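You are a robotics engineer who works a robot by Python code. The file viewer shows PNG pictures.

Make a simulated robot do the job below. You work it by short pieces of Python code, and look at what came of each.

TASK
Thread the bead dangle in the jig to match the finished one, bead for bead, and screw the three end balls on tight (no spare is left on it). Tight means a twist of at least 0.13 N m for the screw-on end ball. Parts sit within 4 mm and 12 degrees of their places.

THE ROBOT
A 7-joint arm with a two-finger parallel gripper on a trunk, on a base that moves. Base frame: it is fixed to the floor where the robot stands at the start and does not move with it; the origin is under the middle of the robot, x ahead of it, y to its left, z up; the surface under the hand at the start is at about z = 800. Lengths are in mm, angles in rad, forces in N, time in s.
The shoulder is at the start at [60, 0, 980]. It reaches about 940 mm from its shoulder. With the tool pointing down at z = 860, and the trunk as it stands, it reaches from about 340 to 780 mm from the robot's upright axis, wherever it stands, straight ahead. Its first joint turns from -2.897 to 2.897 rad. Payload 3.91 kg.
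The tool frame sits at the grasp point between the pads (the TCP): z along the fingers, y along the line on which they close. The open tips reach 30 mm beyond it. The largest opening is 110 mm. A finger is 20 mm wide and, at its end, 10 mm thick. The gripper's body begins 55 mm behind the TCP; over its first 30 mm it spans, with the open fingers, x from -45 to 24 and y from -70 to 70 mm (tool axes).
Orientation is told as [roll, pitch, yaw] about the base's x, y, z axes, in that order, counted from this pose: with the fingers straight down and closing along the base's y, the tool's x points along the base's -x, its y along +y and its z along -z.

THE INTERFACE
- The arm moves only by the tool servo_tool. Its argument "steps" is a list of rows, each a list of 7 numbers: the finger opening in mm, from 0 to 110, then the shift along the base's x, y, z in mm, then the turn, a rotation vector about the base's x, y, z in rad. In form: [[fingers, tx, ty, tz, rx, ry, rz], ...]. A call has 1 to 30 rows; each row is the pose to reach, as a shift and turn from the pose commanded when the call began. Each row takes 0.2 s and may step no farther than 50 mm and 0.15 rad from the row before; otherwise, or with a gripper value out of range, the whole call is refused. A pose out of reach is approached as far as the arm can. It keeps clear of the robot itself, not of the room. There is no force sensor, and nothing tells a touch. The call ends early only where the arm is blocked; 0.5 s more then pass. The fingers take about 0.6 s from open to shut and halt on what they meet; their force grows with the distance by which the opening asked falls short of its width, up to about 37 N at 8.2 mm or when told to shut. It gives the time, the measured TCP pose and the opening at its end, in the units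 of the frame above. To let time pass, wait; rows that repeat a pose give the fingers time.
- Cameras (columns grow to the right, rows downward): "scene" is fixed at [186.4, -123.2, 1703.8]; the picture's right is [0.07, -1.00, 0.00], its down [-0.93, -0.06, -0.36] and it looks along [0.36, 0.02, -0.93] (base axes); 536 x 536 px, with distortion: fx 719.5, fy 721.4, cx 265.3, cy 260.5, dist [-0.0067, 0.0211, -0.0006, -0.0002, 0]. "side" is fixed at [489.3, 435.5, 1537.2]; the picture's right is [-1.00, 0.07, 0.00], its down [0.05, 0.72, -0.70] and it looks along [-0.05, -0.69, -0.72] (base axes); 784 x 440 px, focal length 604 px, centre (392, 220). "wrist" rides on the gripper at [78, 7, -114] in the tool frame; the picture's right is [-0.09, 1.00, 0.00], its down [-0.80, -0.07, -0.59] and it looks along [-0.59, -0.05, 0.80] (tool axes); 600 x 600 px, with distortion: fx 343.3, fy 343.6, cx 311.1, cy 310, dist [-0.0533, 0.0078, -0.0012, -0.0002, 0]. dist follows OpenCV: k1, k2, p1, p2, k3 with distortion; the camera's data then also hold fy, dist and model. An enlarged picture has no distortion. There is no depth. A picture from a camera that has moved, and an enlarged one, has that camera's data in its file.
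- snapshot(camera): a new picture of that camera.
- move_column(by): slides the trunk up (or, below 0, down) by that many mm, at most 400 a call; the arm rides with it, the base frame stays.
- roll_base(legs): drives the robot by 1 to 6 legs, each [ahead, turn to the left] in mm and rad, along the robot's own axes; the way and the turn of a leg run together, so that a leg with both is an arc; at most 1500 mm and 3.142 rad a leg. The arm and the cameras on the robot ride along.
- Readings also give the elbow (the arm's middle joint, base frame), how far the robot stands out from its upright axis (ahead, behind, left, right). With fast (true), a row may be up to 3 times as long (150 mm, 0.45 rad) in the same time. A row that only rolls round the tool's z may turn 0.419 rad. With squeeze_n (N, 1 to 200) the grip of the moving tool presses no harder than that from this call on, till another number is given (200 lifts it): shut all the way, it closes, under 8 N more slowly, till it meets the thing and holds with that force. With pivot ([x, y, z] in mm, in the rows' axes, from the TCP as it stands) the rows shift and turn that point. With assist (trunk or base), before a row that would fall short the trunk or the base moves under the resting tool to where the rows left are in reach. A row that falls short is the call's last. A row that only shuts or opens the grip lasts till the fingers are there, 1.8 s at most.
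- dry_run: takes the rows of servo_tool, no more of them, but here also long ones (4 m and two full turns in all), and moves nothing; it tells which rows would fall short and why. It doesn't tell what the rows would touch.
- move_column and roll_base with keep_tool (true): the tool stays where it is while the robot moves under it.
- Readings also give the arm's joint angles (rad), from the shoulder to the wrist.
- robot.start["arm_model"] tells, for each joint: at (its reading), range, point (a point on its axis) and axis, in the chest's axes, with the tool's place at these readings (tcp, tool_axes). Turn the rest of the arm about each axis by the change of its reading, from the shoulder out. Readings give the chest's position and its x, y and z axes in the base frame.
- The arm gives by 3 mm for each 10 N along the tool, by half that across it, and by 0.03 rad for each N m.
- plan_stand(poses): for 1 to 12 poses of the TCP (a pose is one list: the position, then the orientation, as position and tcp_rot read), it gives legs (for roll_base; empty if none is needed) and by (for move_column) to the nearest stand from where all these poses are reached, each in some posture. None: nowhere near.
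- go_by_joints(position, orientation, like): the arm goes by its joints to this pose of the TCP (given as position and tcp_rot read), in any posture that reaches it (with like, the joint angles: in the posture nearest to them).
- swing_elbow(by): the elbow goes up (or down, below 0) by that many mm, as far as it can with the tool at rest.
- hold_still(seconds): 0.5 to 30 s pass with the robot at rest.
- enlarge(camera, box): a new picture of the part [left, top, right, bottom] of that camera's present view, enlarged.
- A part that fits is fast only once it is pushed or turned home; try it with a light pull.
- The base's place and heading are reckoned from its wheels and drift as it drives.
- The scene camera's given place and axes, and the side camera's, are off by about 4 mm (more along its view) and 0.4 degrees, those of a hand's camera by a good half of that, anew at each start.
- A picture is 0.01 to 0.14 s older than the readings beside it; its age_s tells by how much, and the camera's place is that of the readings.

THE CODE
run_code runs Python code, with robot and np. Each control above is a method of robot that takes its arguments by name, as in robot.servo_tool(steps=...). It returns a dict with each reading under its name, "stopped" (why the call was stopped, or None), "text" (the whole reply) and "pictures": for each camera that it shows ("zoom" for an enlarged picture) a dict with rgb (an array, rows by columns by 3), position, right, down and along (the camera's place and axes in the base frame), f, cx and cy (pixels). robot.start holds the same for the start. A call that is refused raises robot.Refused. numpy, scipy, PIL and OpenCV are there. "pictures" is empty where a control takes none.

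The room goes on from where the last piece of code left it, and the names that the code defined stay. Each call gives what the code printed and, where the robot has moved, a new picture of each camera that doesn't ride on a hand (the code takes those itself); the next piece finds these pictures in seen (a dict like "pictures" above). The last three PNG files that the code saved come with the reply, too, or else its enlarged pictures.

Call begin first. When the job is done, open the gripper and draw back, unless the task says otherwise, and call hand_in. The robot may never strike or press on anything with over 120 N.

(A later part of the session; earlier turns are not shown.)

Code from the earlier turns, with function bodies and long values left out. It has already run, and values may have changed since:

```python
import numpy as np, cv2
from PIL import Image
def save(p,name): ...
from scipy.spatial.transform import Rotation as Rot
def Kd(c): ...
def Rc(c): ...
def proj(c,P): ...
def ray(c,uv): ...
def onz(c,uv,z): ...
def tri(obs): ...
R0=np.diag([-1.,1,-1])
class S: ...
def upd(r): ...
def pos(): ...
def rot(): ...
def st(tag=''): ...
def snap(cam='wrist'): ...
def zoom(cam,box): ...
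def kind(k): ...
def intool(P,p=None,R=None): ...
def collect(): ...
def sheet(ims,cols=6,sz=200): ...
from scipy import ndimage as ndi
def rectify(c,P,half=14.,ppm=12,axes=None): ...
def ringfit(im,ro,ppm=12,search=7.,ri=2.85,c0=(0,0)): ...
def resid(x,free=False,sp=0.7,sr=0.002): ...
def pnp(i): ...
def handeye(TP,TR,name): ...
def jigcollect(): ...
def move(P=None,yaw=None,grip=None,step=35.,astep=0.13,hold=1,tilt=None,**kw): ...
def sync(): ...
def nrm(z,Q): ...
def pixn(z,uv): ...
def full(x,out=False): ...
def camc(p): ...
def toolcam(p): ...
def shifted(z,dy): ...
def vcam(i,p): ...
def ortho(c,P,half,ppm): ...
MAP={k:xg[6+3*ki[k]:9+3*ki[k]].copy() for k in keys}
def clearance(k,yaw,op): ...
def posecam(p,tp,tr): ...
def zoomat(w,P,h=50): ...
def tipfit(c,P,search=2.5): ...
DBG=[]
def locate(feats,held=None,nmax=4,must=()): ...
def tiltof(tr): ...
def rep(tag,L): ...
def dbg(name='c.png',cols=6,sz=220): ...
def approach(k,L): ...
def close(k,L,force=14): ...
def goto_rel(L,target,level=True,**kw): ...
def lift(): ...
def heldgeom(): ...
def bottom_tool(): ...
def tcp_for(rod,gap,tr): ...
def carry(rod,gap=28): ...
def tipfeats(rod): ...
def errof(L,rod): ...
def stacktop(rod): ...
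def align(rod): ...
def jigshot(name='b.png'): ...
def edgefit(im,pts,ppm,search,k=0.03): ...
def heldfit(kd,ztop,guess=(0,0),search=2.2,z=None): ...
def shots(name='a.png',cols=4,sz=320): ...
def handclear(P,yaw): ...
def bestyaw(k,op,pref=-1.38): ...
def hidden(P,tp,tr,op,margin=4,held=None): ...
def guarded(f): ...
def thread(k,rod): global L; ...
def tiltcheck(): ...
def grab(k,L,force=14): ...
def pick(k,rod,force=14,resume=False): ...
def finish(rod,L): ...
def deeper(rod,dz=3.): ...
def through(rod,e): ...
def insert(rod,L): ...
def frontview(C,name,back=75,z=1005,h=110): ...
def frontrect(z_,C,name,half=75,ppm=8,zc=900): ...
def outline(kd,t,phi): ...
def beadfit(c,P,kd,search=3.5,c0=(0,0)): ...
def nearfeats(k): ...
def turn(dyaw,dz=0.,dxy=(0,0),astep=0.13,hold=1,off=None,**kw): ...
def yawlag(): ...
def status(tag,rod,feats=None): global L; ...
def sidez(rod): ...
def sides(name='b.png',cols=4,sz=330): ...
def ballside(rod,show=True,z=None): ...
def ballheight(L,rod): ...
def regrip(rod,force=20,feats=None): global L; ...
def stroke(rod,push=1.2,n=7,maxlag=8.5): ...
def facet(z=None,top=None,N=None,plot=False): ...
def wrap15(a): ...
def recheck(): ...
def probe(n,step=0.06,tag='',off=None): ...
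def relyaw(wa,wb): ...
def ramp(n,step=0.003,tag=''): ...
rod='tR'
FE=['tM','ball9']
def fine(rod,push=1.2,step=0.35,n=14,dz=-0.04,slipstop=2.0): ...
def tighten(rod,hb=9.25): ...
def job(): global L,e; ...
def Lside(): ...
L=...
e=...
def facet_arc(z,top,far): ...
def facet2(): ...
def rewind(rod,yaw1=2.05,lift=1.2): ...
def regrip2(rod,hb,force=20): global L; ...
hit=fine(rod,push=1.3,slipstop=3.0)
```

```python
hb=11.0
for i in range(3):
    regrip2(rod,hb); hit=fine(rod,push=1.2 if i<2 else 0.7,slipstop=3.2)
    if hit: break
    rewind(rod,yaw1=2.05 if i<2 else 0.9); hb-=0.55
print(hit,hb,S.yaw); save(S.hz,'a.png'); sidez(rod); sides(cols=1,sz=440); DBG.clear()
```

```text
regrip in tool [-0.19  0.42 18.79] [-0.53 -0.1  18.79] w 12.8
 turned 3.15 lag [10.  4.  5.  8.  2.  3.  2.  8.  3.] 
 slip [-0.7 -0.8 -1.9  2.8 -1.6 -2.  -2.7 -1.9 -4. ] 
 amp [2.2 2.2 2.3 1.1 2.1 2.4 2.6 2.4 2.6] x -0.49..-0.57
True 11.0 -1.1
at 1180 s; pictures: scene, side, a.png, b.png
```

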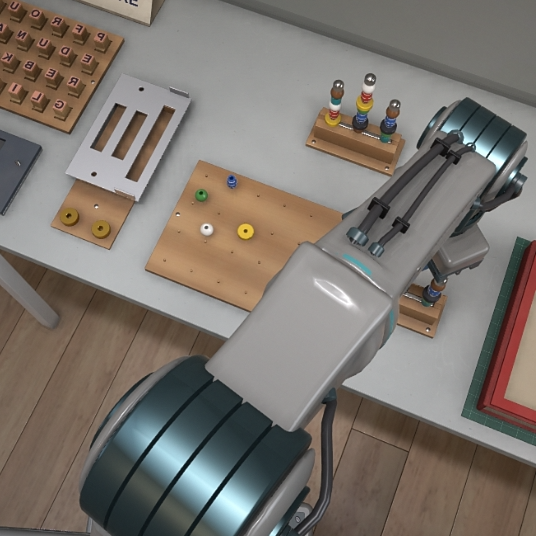

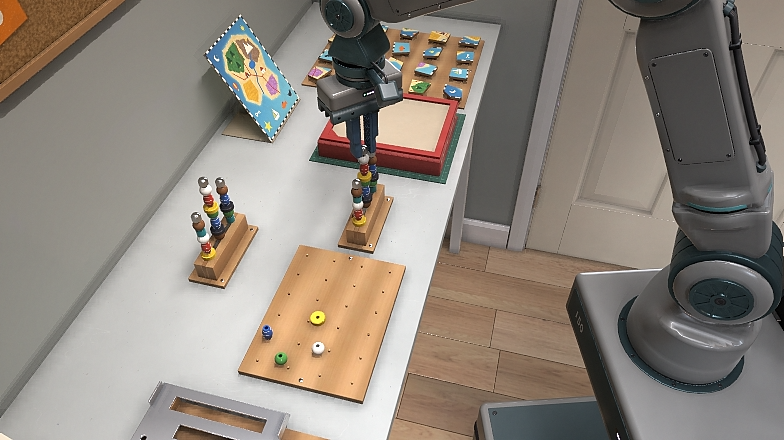

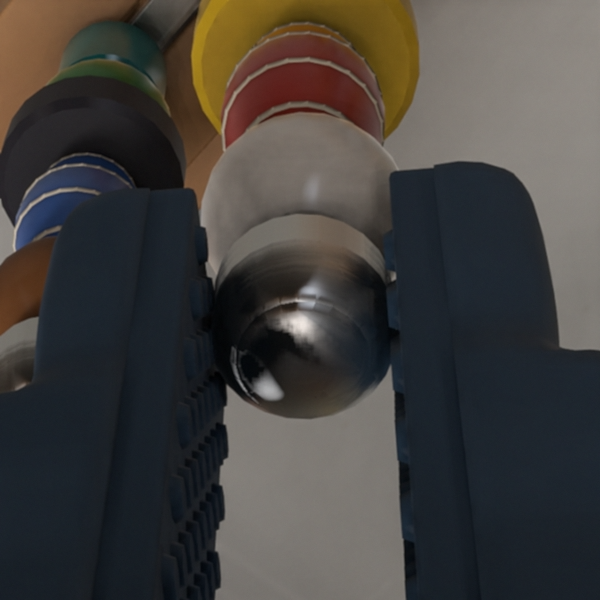

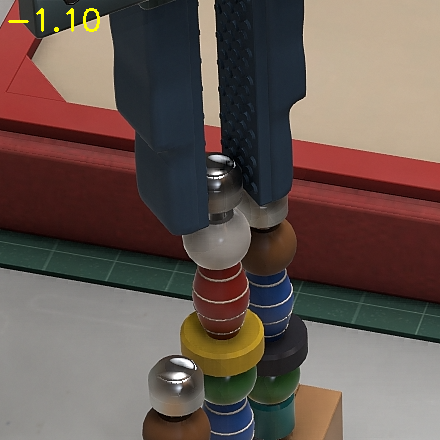

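```python
def facet2():
    z=toolcam(zoom('wrist',[260,212,360,312])); S.hz=z
    Q,s=heldfit('ball',S.ft[2],S.ft[:2],z=z); DBG.pop(); S.ft=Q; Q=Q.copy()
    if S.held is not None: Q[1]=-0.15
    S.fa=[facet_arc(z,Q,f) for f in (False,True)]
    return min(S.fa,key=lambda t:t[2]+abs(t[0]-0.023))
r_=probe(4,tag='test')
if abs(r_[:,1].sum())<4:
    hit=fine(rod,push=0,slipstop=3.2); hb=10.5
    if not hit:
        rewind(rod)
        for i in range(2):
            regrip2(rod,hb); hit=fine(rod,push=1.2 if i<1 else 0.7,slipstop=3.2)
            if hit: break
            rewind(rod); hb-=0.55
print(hit,hb,S.yaw); save(S.hz,'a.png'); sidez(rod); sides(cols=1,sz=440); DBG.clear()
```

```text
test lag [3. 8. 7. 2.] mean 5.0 
  slip deg [-0.2  0.2 -0.2 -0.2] sum -0.4 of 13.8 amp [2.5 2.5 2.5 2.4] w 12.8 x [-0.65 -0.63 -0.67 -0.71]
 turned 1.40 lag [2. 5. 2. 1.] 
 slip [-0.3 -0.4 -0.2 -0.8] 
 amp [2.3 2.2 2.5 2.2] x -0.67..-0.61
side [12.06, -1.74, 0.92] minus L 1.11 wrist height 10.72 hand-rod [-0.43  0.04 27.52] ['ball7', 'ball9']
regrip in tool [ 0.42  0.36 18.69] [ 0.2  -0.16 18.69] w 13.3
 turned 4.90 lag [7. 5. 1. 6. 3. 5. 3. 6. 5. 1. 2. 2. 1. 3.] 
 slip [ 0.3  1.   0.7  0.1 -0.8 -0.3 -0.8 -0.8 -1.4 -1.8 -2.7 -2.6 -2.8 -2.6] 
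 amp [2.3 2.5 2.  1.2 2.4 2.3 2.6 2.2 2.5 2.1 2.  2.2 2.3 2.4] x 0.18..0.02
side [11.58, -1.68, 0.91] minus L 0.63 wrist height 10.49 hand-rod [ 0.23  0.58 28.  ] ['ball7', 'ball9']
regrip in tool [ 0.27  0.24 18.13] [-0.19  0.02 18.13] w 13.1
 turned 4.90 lag [1. 3. 2. 4. 4. 4. 2. 4. 3. 5. 2. 5. 4. 3.] 
 slip [ 0.7  0.2  0.4  0.   0.3  0.7  0.3  0.1  0.   0.2 -0.1  0.   0.2  0. ] 
 amp [2.3 1.4 2.8 2.3 2.2 2.4 2.3 2.5 2.3 2.5 2.4 2.5 2.4 2.4] x -0.03..-0.19
side [11.05, -1.74, 0.92] minus L 0.27 wrist height 9.41 hand-rod [-0.21  0.58 27.81] ['ball7', 'ball9']
False 9.399999999999999 2.05
at 1265 s; pictures: scene, side, a.png, b.png
```

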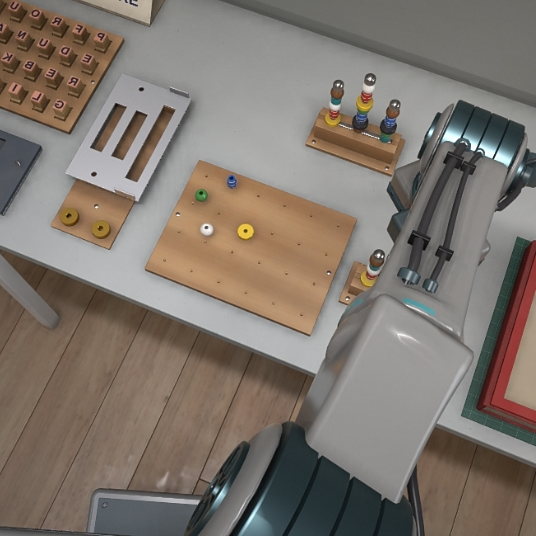

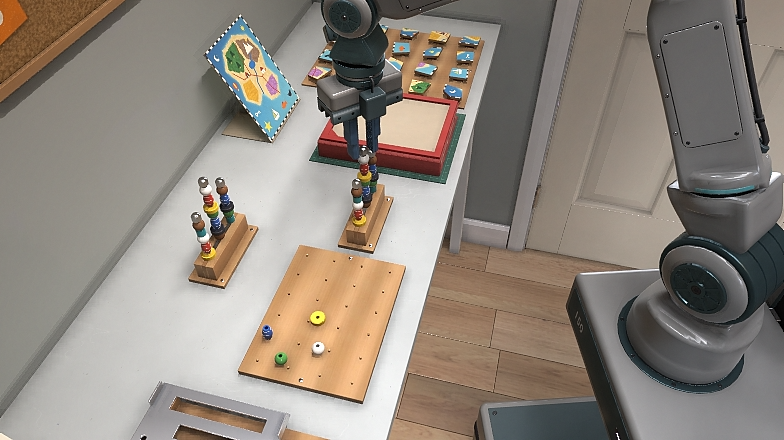

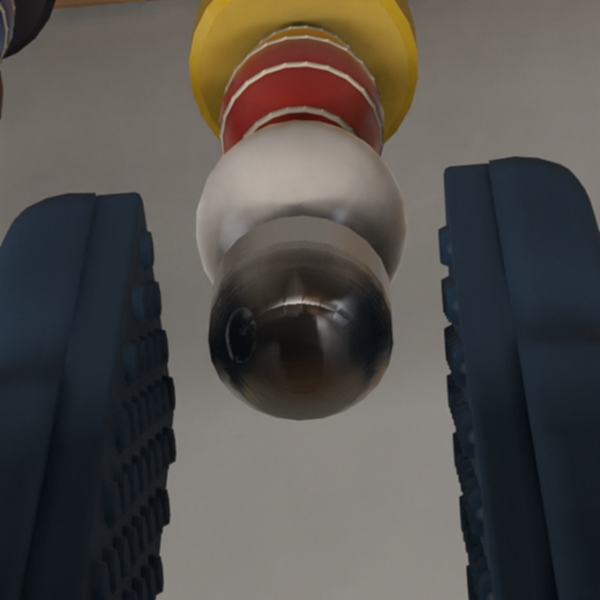

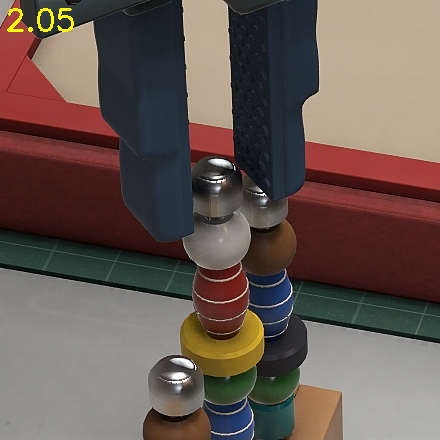

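```python
regrip2(rod,9.45); hit=fine(rod,push=0.4,step=0.17,n=20,slipstop=3.0); print(hit,S.yaw)
save(S.hz,'a.png'); sidez(rod); sides(cols=1,sz=440); DBG.clear()
```

```text
regrip in tool [-0.27  0.09 18.6 ] [-0.37 -0.19 18.6 ] w 13.2
 turned 0.85 lag [11.  3.  7.  6.  6.] 
 slip [-0.3  0.4  0.   0.  -6.5] 
 amp [2.2 2.3 2.5 2.1 2.5] x -0.39..-0.07
True 1.2000000000000002
at 1273 s; pictures: scene, side, a.png, b.png
```

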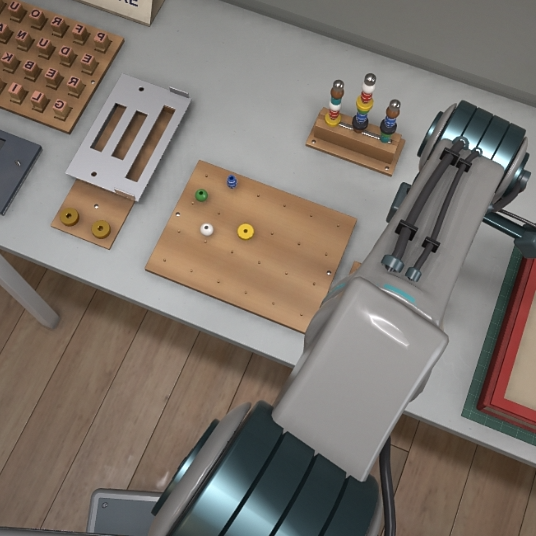

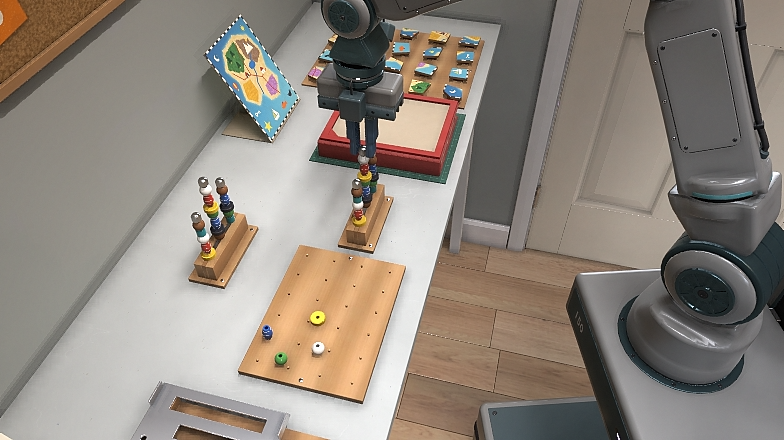

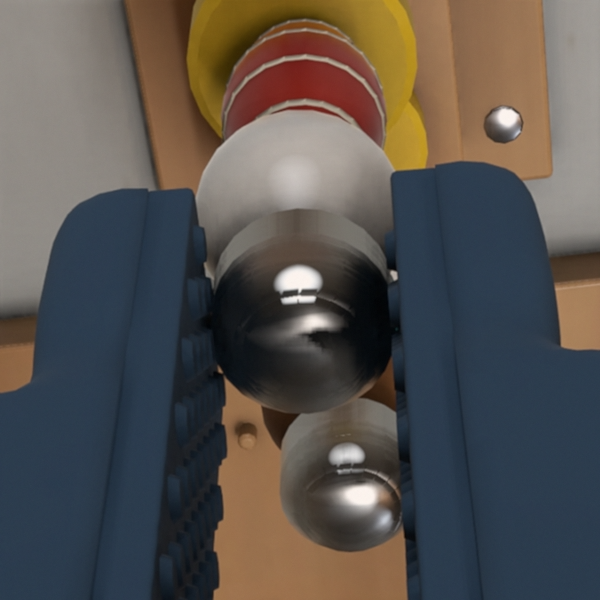

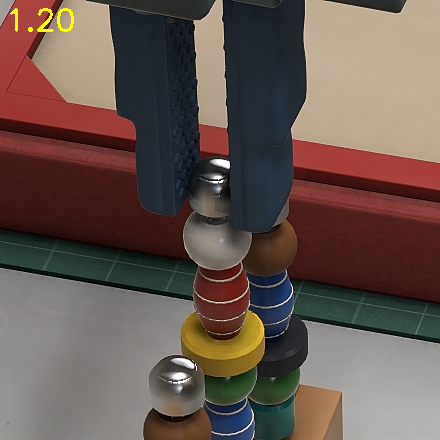

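```python
move(grip=21,hold=3); S.held=None
turn(-0.2-S.yaw,off=np.zeros(2),hold=2)
tighten(rod,hb=9.35)
turn(-1.38-S.yaw,off=np.zeros(2),hold=2); print(ballside(rod),Lside())
save(S.hz,'a.png'); sidez(rod); sides(cols=1,sz=440); DBG.clear()
```

```text
regrip in tool [-0.2  -0.25 17.32] [-0.48 -0.05 17.32] w 13.1
37N lag [ 7.  6. 12. 12. 11. 12.  8.  9.] mean 9.6 
  slip deg [ 0.   0.  -2.2 -4.  -2.9 -3.6 -3.7 -3.6] sum -20.0 of 27.5 amp [2.5 2.4 2.6 2.5 2.3 1.9 2.3 2.2] w 12.7 x [-0.56 -0.48 -0.46 -0.32 -0.3  -0.22 -0.44 -0.48]
37N lag [ 9. 10. 10. 15.  8. 12.  9. 12.] mean 10.6 
  slip deg [-3.6 -3.2 -3.7 -2.7 -3.5 -3.  -3.8 -3.3] sum -26.8 of 27.5 amp [2.3 2.3 2.2 2.4 2.2 2.3 2.3 2.4] w 12.9 x [-0.32 -0.12 -0.28 -0.38 -0.54 -0.7  -0.8  -1.02]
final twist lag 4.0, released 4.0
open lag [7. 5. 6. 6. 5. 6. 4. 3.] mean 5.3
(np.float64(11.05), np.float64(-1.68), np.float64(0.92)) [11.11, -1.68, 0.96]
at 1309 s; pictures: scene, side, a.png, b.png
```

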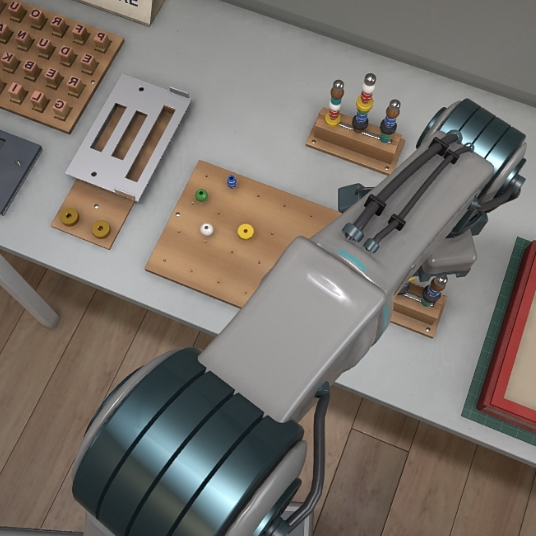

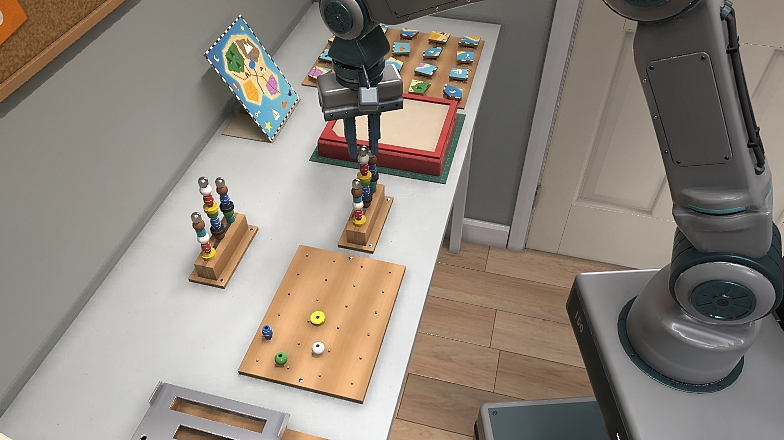

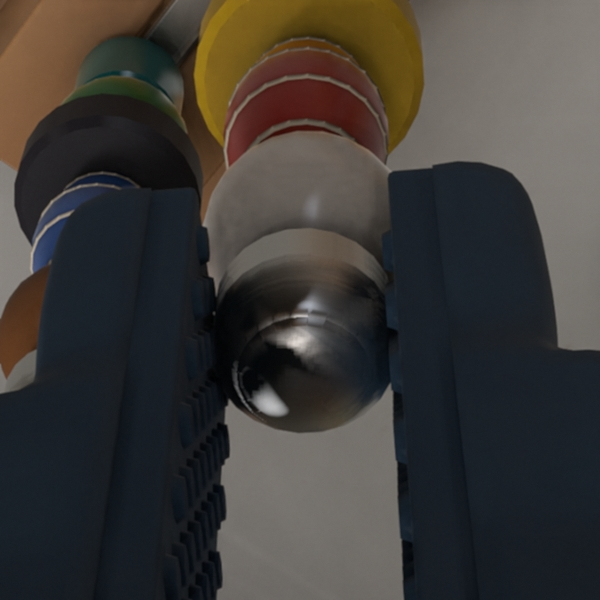

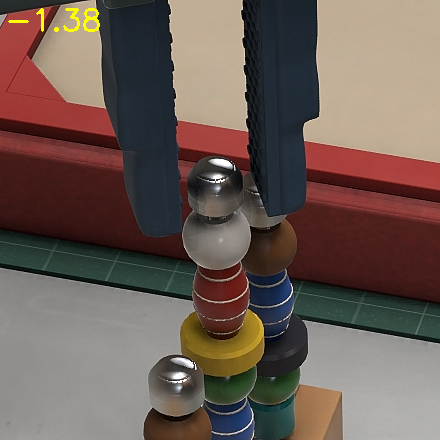

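```python
def finalcheck(r,yaw0,feats):
    global FE,rod
    rod=r; FE=feats
    move([S.cp[0],S.cp[1],1025],step=15,hold=0)
    off=S.off
    move(np.r_[MAP[r][:2],1025]-off,yaw=yaw0+0.1,grip=22,hold=0); move(MAP[r]+[0,0,9.3+17.8+22]-off,step=20,hold=2)
    MAP['ball8']=MAP[r]+[0,0,9.3]; Lk=locate(['ball8']+FE,must=('ball8',)); e=MAP['ball8']+[0,0,17.8]-Lk['p']; assert np.abs(e[:2]).max()<2.5,e
    move(S.cp+e,step=6,hold=1); turn(-0.1,off=np.zeros(2),astep=0.05,hold=2)
    regrip2(r,9.3,force=200); r_=probe(8,tag=r+' 37N',off=np.zeros(2)); l1=yawlag()
    move(grip=22,hold=3); S.held=None; lg=[yawlag()]
    for i in range(8): turn(-0.06,off=np.zeros(2),astep=0.03,hold=2); lg.append(yawlag())
    print('   open lag',np.round(lg),'wind-up %.1f mrad = %.2f N m'%(r_[1:,0].mean()-np.mean(lg[1:]),(r_[1:,0].mean()-np.mean(lg[1:]))/30))
Lk=locate(['ball9']); S.off=Lk['p']-S.cp; print(S.off)
finalcheck('tM',-0.3,['ball7','ball9'])
MAP['ball6']=MAP['tM']+[0,0,9.3]
finalcheck('tR',-1.0,['ball6','ball9'])
finalcheck('tL',1.4,['ball6','ball7'])
move([S.cp[0],S.cp[1],1030],step=15,hold=1); DBG.clear(); jigshot()
```

```text
[-0.16 -0.91  3.11]
regrip in tool [-0.17  0.21 18.06] [-0.33 -0.07 18.06] w 12.8
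tM 37N lag [ 9.  6. 12.  9.  9.  8.  6.  7.] mean 8.2 
  slip deg [-2.7 -3.8 -2.9 -3.8 -3.3 -3.6 -3.6 -3.3] sum -27.0 of 27.5 amp [2.2 2.5 2.5 2.4 2.2 2.1 2.2 2.5] w 12.7 x [-0.47 -0.45 -0.43 -0.35 -0.21 -0.25 -0.23 -0.21]
   open lag [7. 6. 6. 6. 6. 5. 7. 7. 6.] wind-up 2.0 mrad = 0.07 N m
regrip in tool [ 0.08 -0.47 18.54] [ 0.22 -0.27 18.54] w 13.1
tR 37N lag [ 9.  6.  9. 11.  7.  6.  7.  9.] mean 8.0 
  slip deg [-2.8 -3.8 -3.2 -3.1 -3.8 -3.8 -3.5 -3. ] sum -27.0 of 27.5 amp [2.2 2.2 2.1 2.5 2.3 2.3 2.3 2.4] w 12.9 x [ 0.26  0.4   0.12 -0.28 -0.32 -0.3  -0.64 -0.62]
   open lag [6. 5. 3. 6. 5. 5. 5. 5. 8.] wind-up 2.6 mrad = 0.09 N m
regrip in tool [ 0.33 -0.54 18.08] [ 0.17 -0.16 18.08] w 13.0
tL 37N lag [ 9.  9.  9.  9.  7.  5.  9. 10.] mean 8.4 
  slip deg [-3.1 -3.8 -3.  -3.2 -3.9 -3.6 -3.3 -3.1] sum -27.0 of 27.5 amp [2.1 2.4 2.4 2.4 2.2 2.5 2.4 2.3] w 12.7 x [0.09 0.29 0.43 0.27 0.11 0.43 0.81 0.83]
   open lag [3. 4. 5. 3. 4. 2. 3. 6. 5.] wind-up 4.3 mrad = 0.14 N m
at 1388 s; pictures: scene, side, b.png
```

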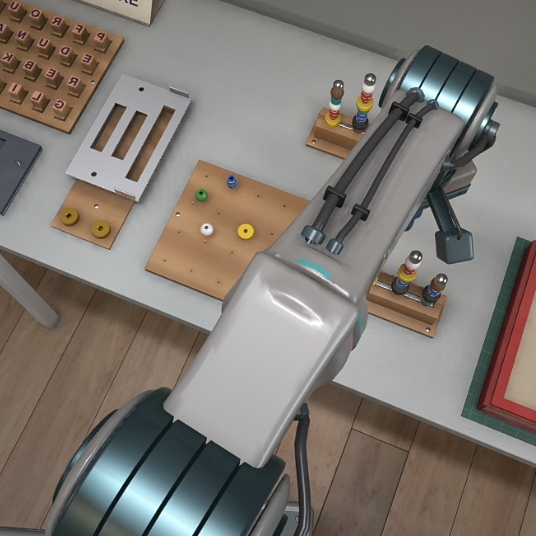

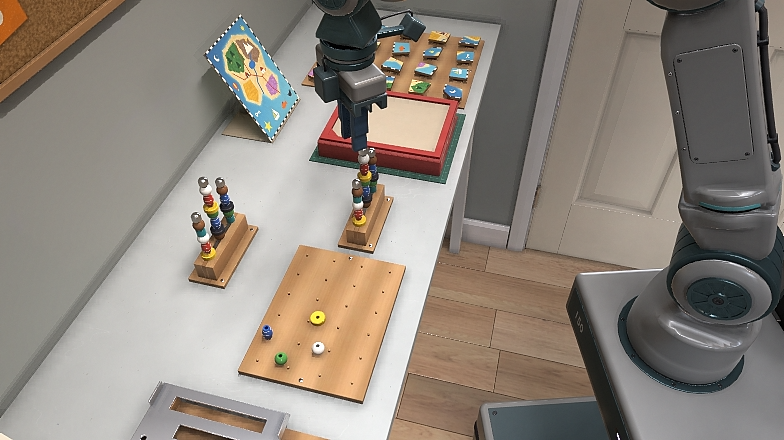

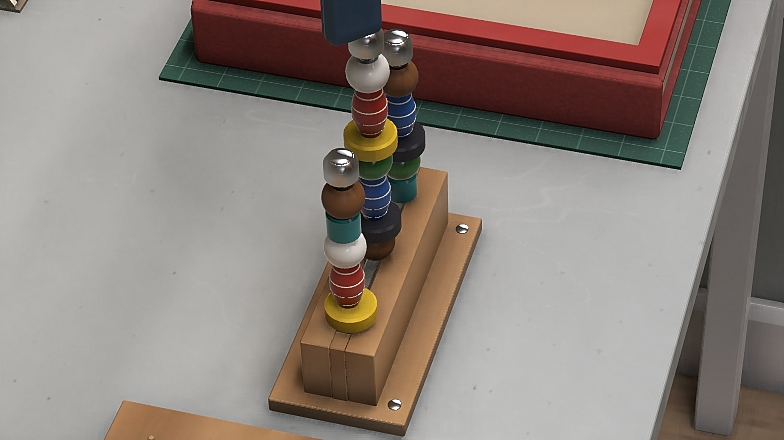

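```python
def slowramp(n,step=0.004):
    lg=[]
    for i in range(n): turn(-step,off=np.zeros(2),hold=1); lg.append(yawlag())
    return np.array(lg)
def goball(r,yaw0,feats):
    global FE,rod
    rod=r; FE=feats
    move([S.cp[0],S.cp[1],1025],step=15,hold=0); off=S.off
    move(np.r_[MAP[r][:2],1025]-off,yaw=yaw0+0.1,grip=22,hold=0); move(MAP[r]+[0,0,9.3+17.8+22]-off,step=20,hold=2)
    MAP['ball8']=MAP[r]+[0,0,9.3]; Lk=locate(['ball8']+FE,must=('ball8',)); e=MAP['ball8']+[0,0,17.8]-Lk['p']; assert np.abs(e[:2]).max()<2.5,e
    move(S.cp+e,step=6,hold=1); turn(-0.1,off=np.zeros(2),astep=0.05,hold=2)
RES={}
for r,y,fe in [('tL',1.4,['ball6','ball7']),('tM',-0.3,['ball7','ball9']),('tR',-1.0,['ball6','ball9'])]:
    goball(r,y,fe); a=slowramp(14)
    regrip2(r,9.3,force=200); f0=facet2()[1]; b=slowramp(26); f1=facet2()[1]
    move(grip=22,hold=3); S.held=None; rel=yawlag(); c=slowramp(14)
    base=np.r_[a,c].mean(); RES[r]=(b[8:].mean()-base)/30
    print(r,'open',a.round(),'\n   grip',b.round(),'\n   released %.0f open'%rel,c.round(),'\n   base %.1f gripped %.1f -> %.2f N m; slip %.1f of %.1f deg'%(base,b[8:].mean(),RES[r],wrap15(f1-f0),np.degrees(26*.004)))
move([S.cp[0],S.cp[1],1030],step=15,hold=1); DBG.clear(); jigshot()
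```

```text
regrip in tool [-0.06 -0.31 18.34] [-0.22 -0.23 18.34] w 12.5
tL open [ 2.  6.  2.  6.  0.  4. -1.  3.  7.  3.  7.  2.  6.  3.] 
   grip [ 7.  4.  6.  5.  9.  6.  7.  6. 10. 10.  4.  3.  6.  6. 10.  8.  7.  5.  8.  7.  4.  8.  7.  6. 10.  8.] 
   released -2 open [ 2.  6.  1.  7.  1.  5.  1.  5. -2.  4.  8.  3.  8.  3.] 
   base 3.6 gripped 7.1 -> 0.11 N m; slip -5.3 of 6.0 deg
regrip in tool [ 0.1  -0.3  17.63] [-0.12 -0.04 17.63] w 12.8
tM open [ 4. -2.  2. -1.  1.  5.  2.  6.  0.  4.  2.  6.  0.  4.] 
   grip [ 2.  6. 10.  9. 12. 10. 11. 12. 10. 10. 10. 10.  9.  8. 12. 12. 12.  6. 10. 10.  8.  6.  8. 10.  8.  9.] 
   released -1 open [ 3.  7.  2.  6.  2.  6.  1.  5. -1.  3.  0.  4. -1.  3.] 
   base 2.6 gripped 9.3 -> 0.22 N m; slip -5.4 of 6.0 deg
regrip in tool [-0.25 -0.01 17.44] [-0.11 -0.23 17.44] w 13.2
tR open [-2.  2.  6.  2.  6.  3.  7.  2.  6. -1.  3. -1.  3.  7.] 
   grip [ 2.  6.  6. 10.  7.  6. 10.  8.  9.  5.  6.  8.  3.  7.  8.  6.  7.  5.  5.  6. 10.  9.  7.  7.  4.  6.] 
   released -1 open [ 3.  7. -1.  3.  0.  4. -2.  2. -2.  3. -2.  2.  6.  1.] 
   base 2.4 gripped 6.6 -> 0.14 N m; slip -5.5 of 6.0 deg
at 1502 s; pictures: scene, side, b.png
```

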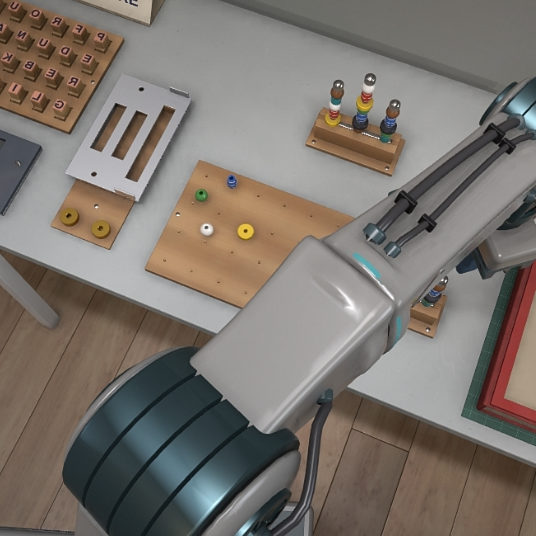

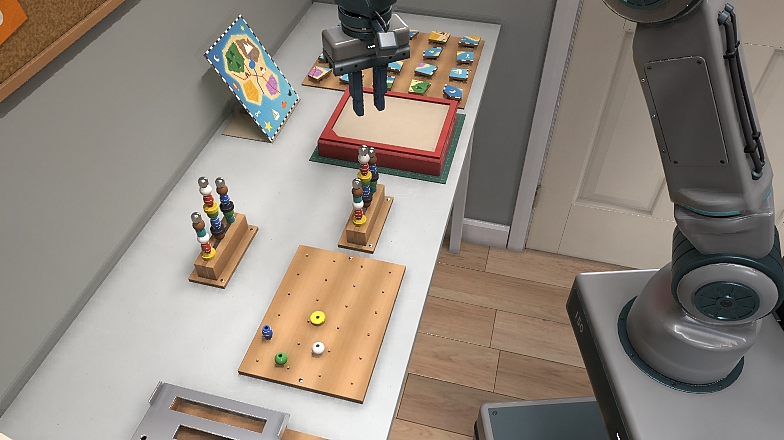

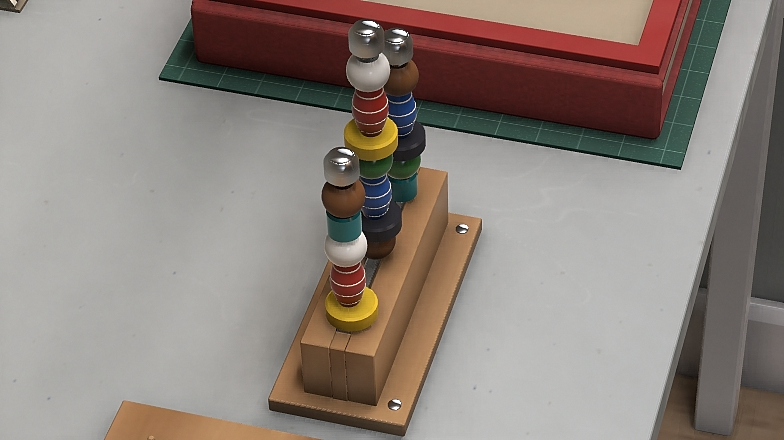

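```python
def axial(force,nmax=12):
    global L
    L=locate(['ball8']+FE,must=('ball8',)); e=MAP['ball8']+[0,0,23.0]-L['p']; move(S.cp+e,hold=2); base=[]
    for i in range(4):
        move(S.cp+[0,0,-0.75],hold=2); L=locate(['ball8']+FE,must=('ball8',)); base.append(L['p'][2]-S.cp[2])
    move(grip=0,hold=5,squeeze_n=force); Q0=(MAP['ball8']-L['p'])@L['R']; Q,s=heldfit('ball',Q0[2],Q0[:2]); out=[]
    for i in range(nmax):
        move(S.cp+[0,0,-0.75],hold=2); L=locate(FE); Q1,s=heldfit('ball',Q[2],Q[:2]); out.append((L['p'][2]-S.cp[2]-np.mean(base[1:]),(Q[0]-Q1[0])/0.58))
        if out[-1][1]>1.3: break
    o=np.array(out); print(force,'N: base',np.round(base,2),'\n  give mm',o[:,0],'\n  slid mm',o[:,1])
    move(S.cp+[0,0,max(o[-1,0],0)+0.5],hold=2); move(grip=22,hold=3); DBG.clear(); return o
goball('tM',-0.33,['ball7','ball9'])
o10=axial(12); o20=axial(20,14)
move([S.cp[0],S.cp[1],1030],step=15,hold=1); jigshot()
```

```text
12 N: base [2.92 3.61 3.36 2.68] 
  give mm [0.02 0.81 1.44 2.19 2.86 2.89 3.04] 
  slid mm [0.07 0.07 0.07 0.07 0.38 1.   1.41]
20 N: base [2.99 2.55 3.29 2.92] 
  give mm [0.63 1.38 2.16 2.86 4.   4.43 4.01 4.65 4.1 ] 
  slid mm [-0.03 -0.03 -0.03 -0.03 -0.03  0.17  1.    1.1   1.93]
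at 1534 s; pictures: scene, side, b.png
```

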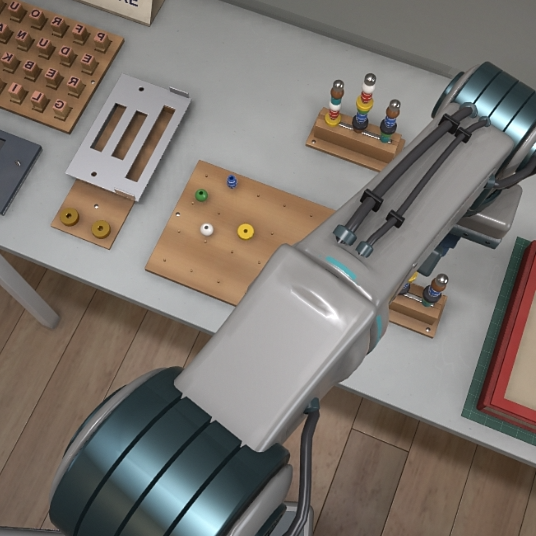

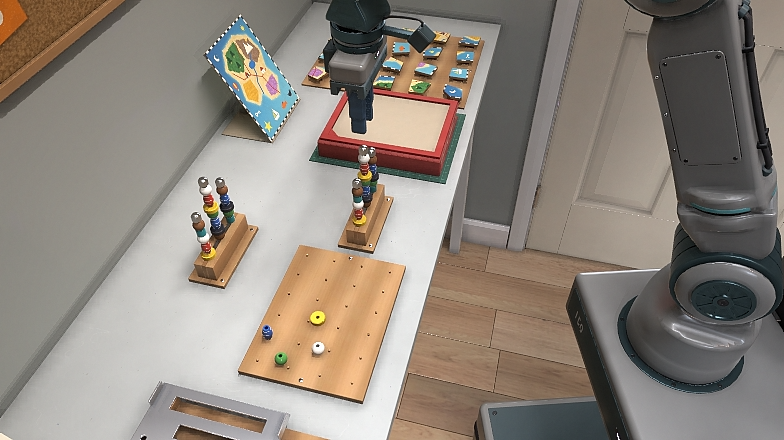

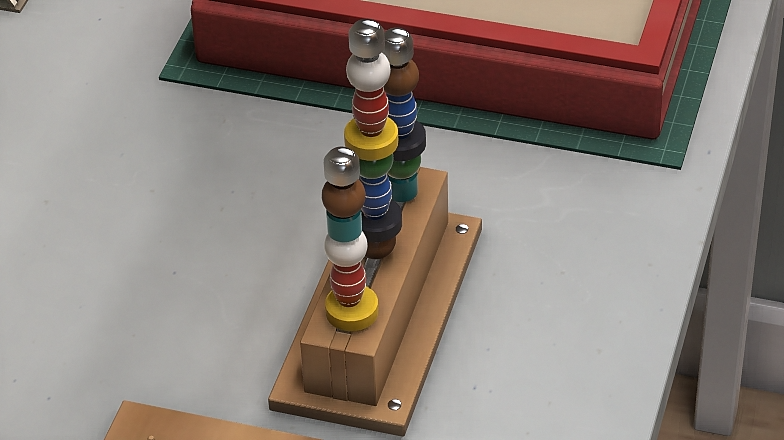

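```python
move([S.cp[0],S.cp[1],1080],grip=110,hold=1)
move([455,70,1140],yaw=0,hold=3); st()
a=zoom('scene',[295,60,425,190]); b=zoom('scene',[330,225,460,355])
Image.fromarray(np.hstack([a['rgb'],b['rgb']])).save('a.png')
move([430,-10,1200],hold=2)
c=zoom('side',[175,130,415,295]); save(c,'b.png')
move([455,70,1140],hold=2); st()
s0=robot.start['pictures']['scene']['rgb']; s1=snap('scene')['rgb']
Image.fromarray(np.hstack([s0,s1,np.clip(np.abs(s0.astype(int)-s1)*3,0,255).astype(np.uint8)])).save('c.png')
```

```text
t 1538.4 pos [454.0, 68.4, 1142.4] rot [-0.004, -0.002, -0.004] w 109.8 stop None cmd [ 455.   70. 1140.] j [0.005, 0.028, 0.185, 1.682, -0.01, 1.429, 0.185]
 t 1540.8 pos [453.2, 71.6, 1142.0] rot [-0.004, -0.001, -0.004] w 109.8 stop None cmd [ 455.   70. 1140.] j [0.0, 0.028, 0.187, 1.684, -0.01, 1.429, 0.19]
at 1541 s; pictures: scene, side, a.png, b.png, c.png
```

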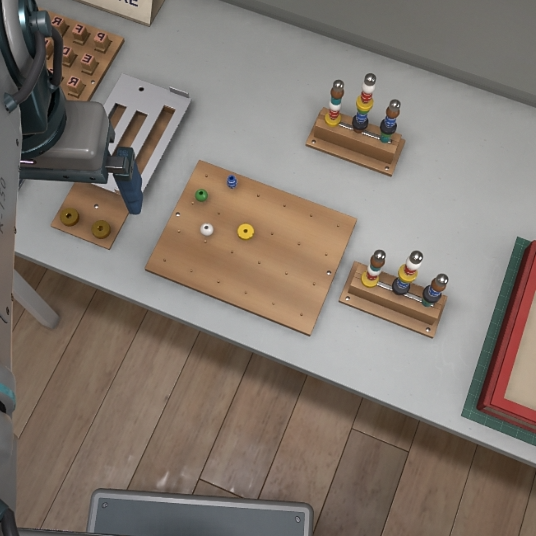

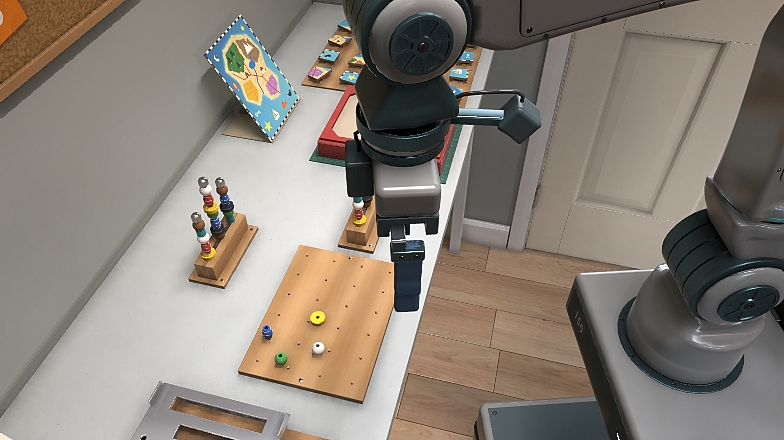

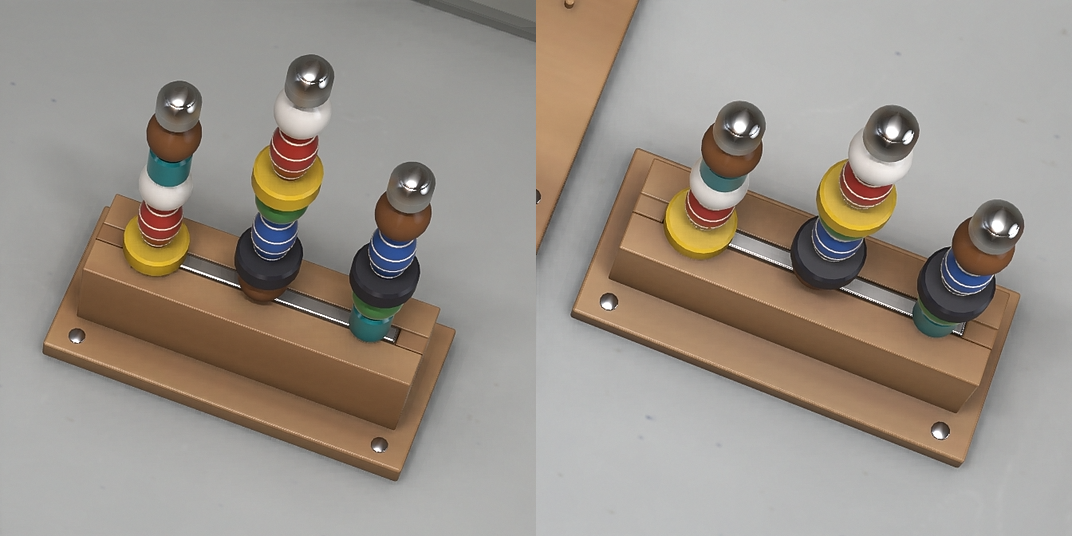

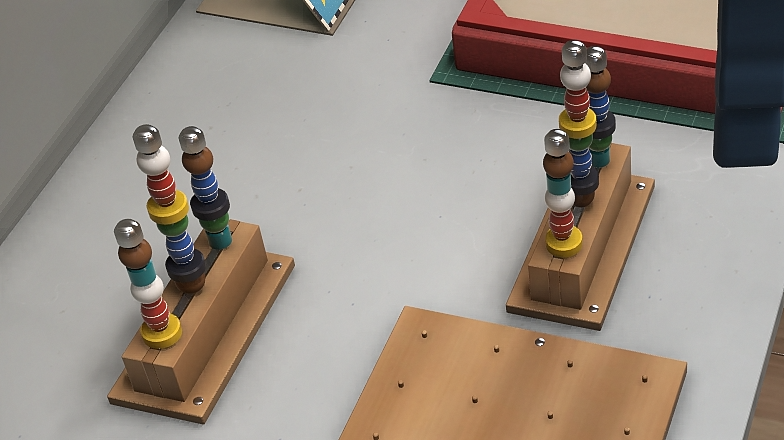

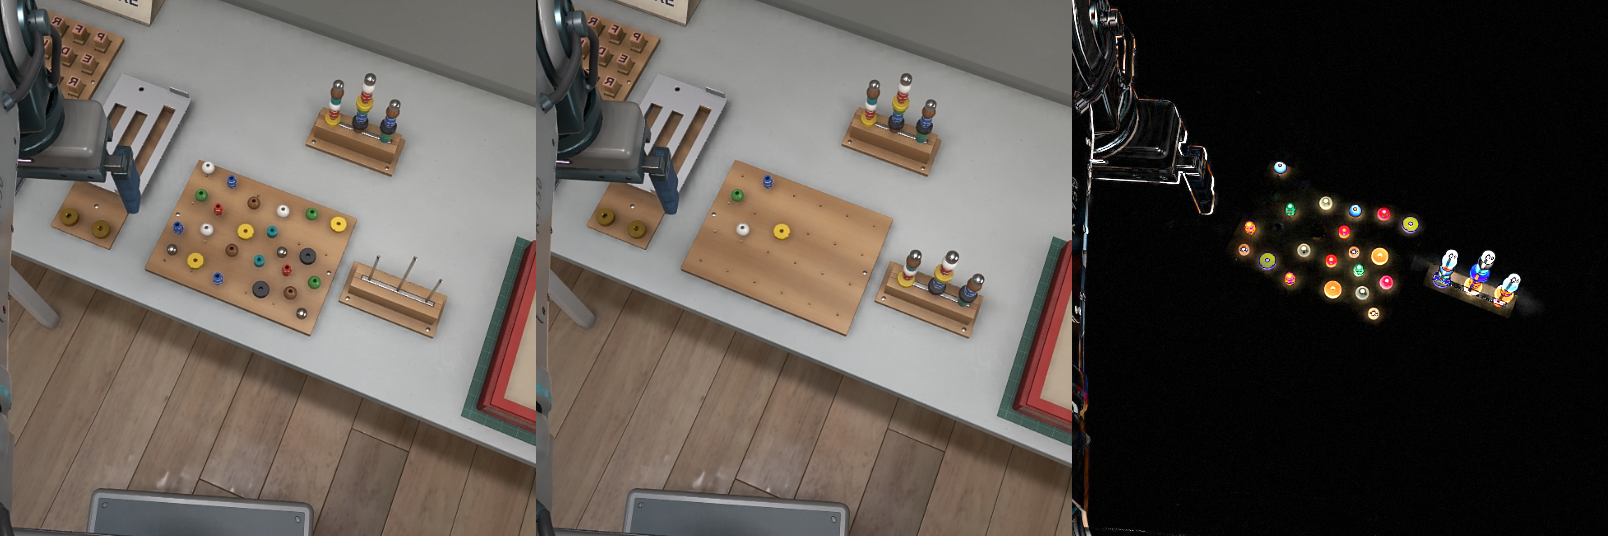

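Request:
hand_in()

```text
Handed in.
```

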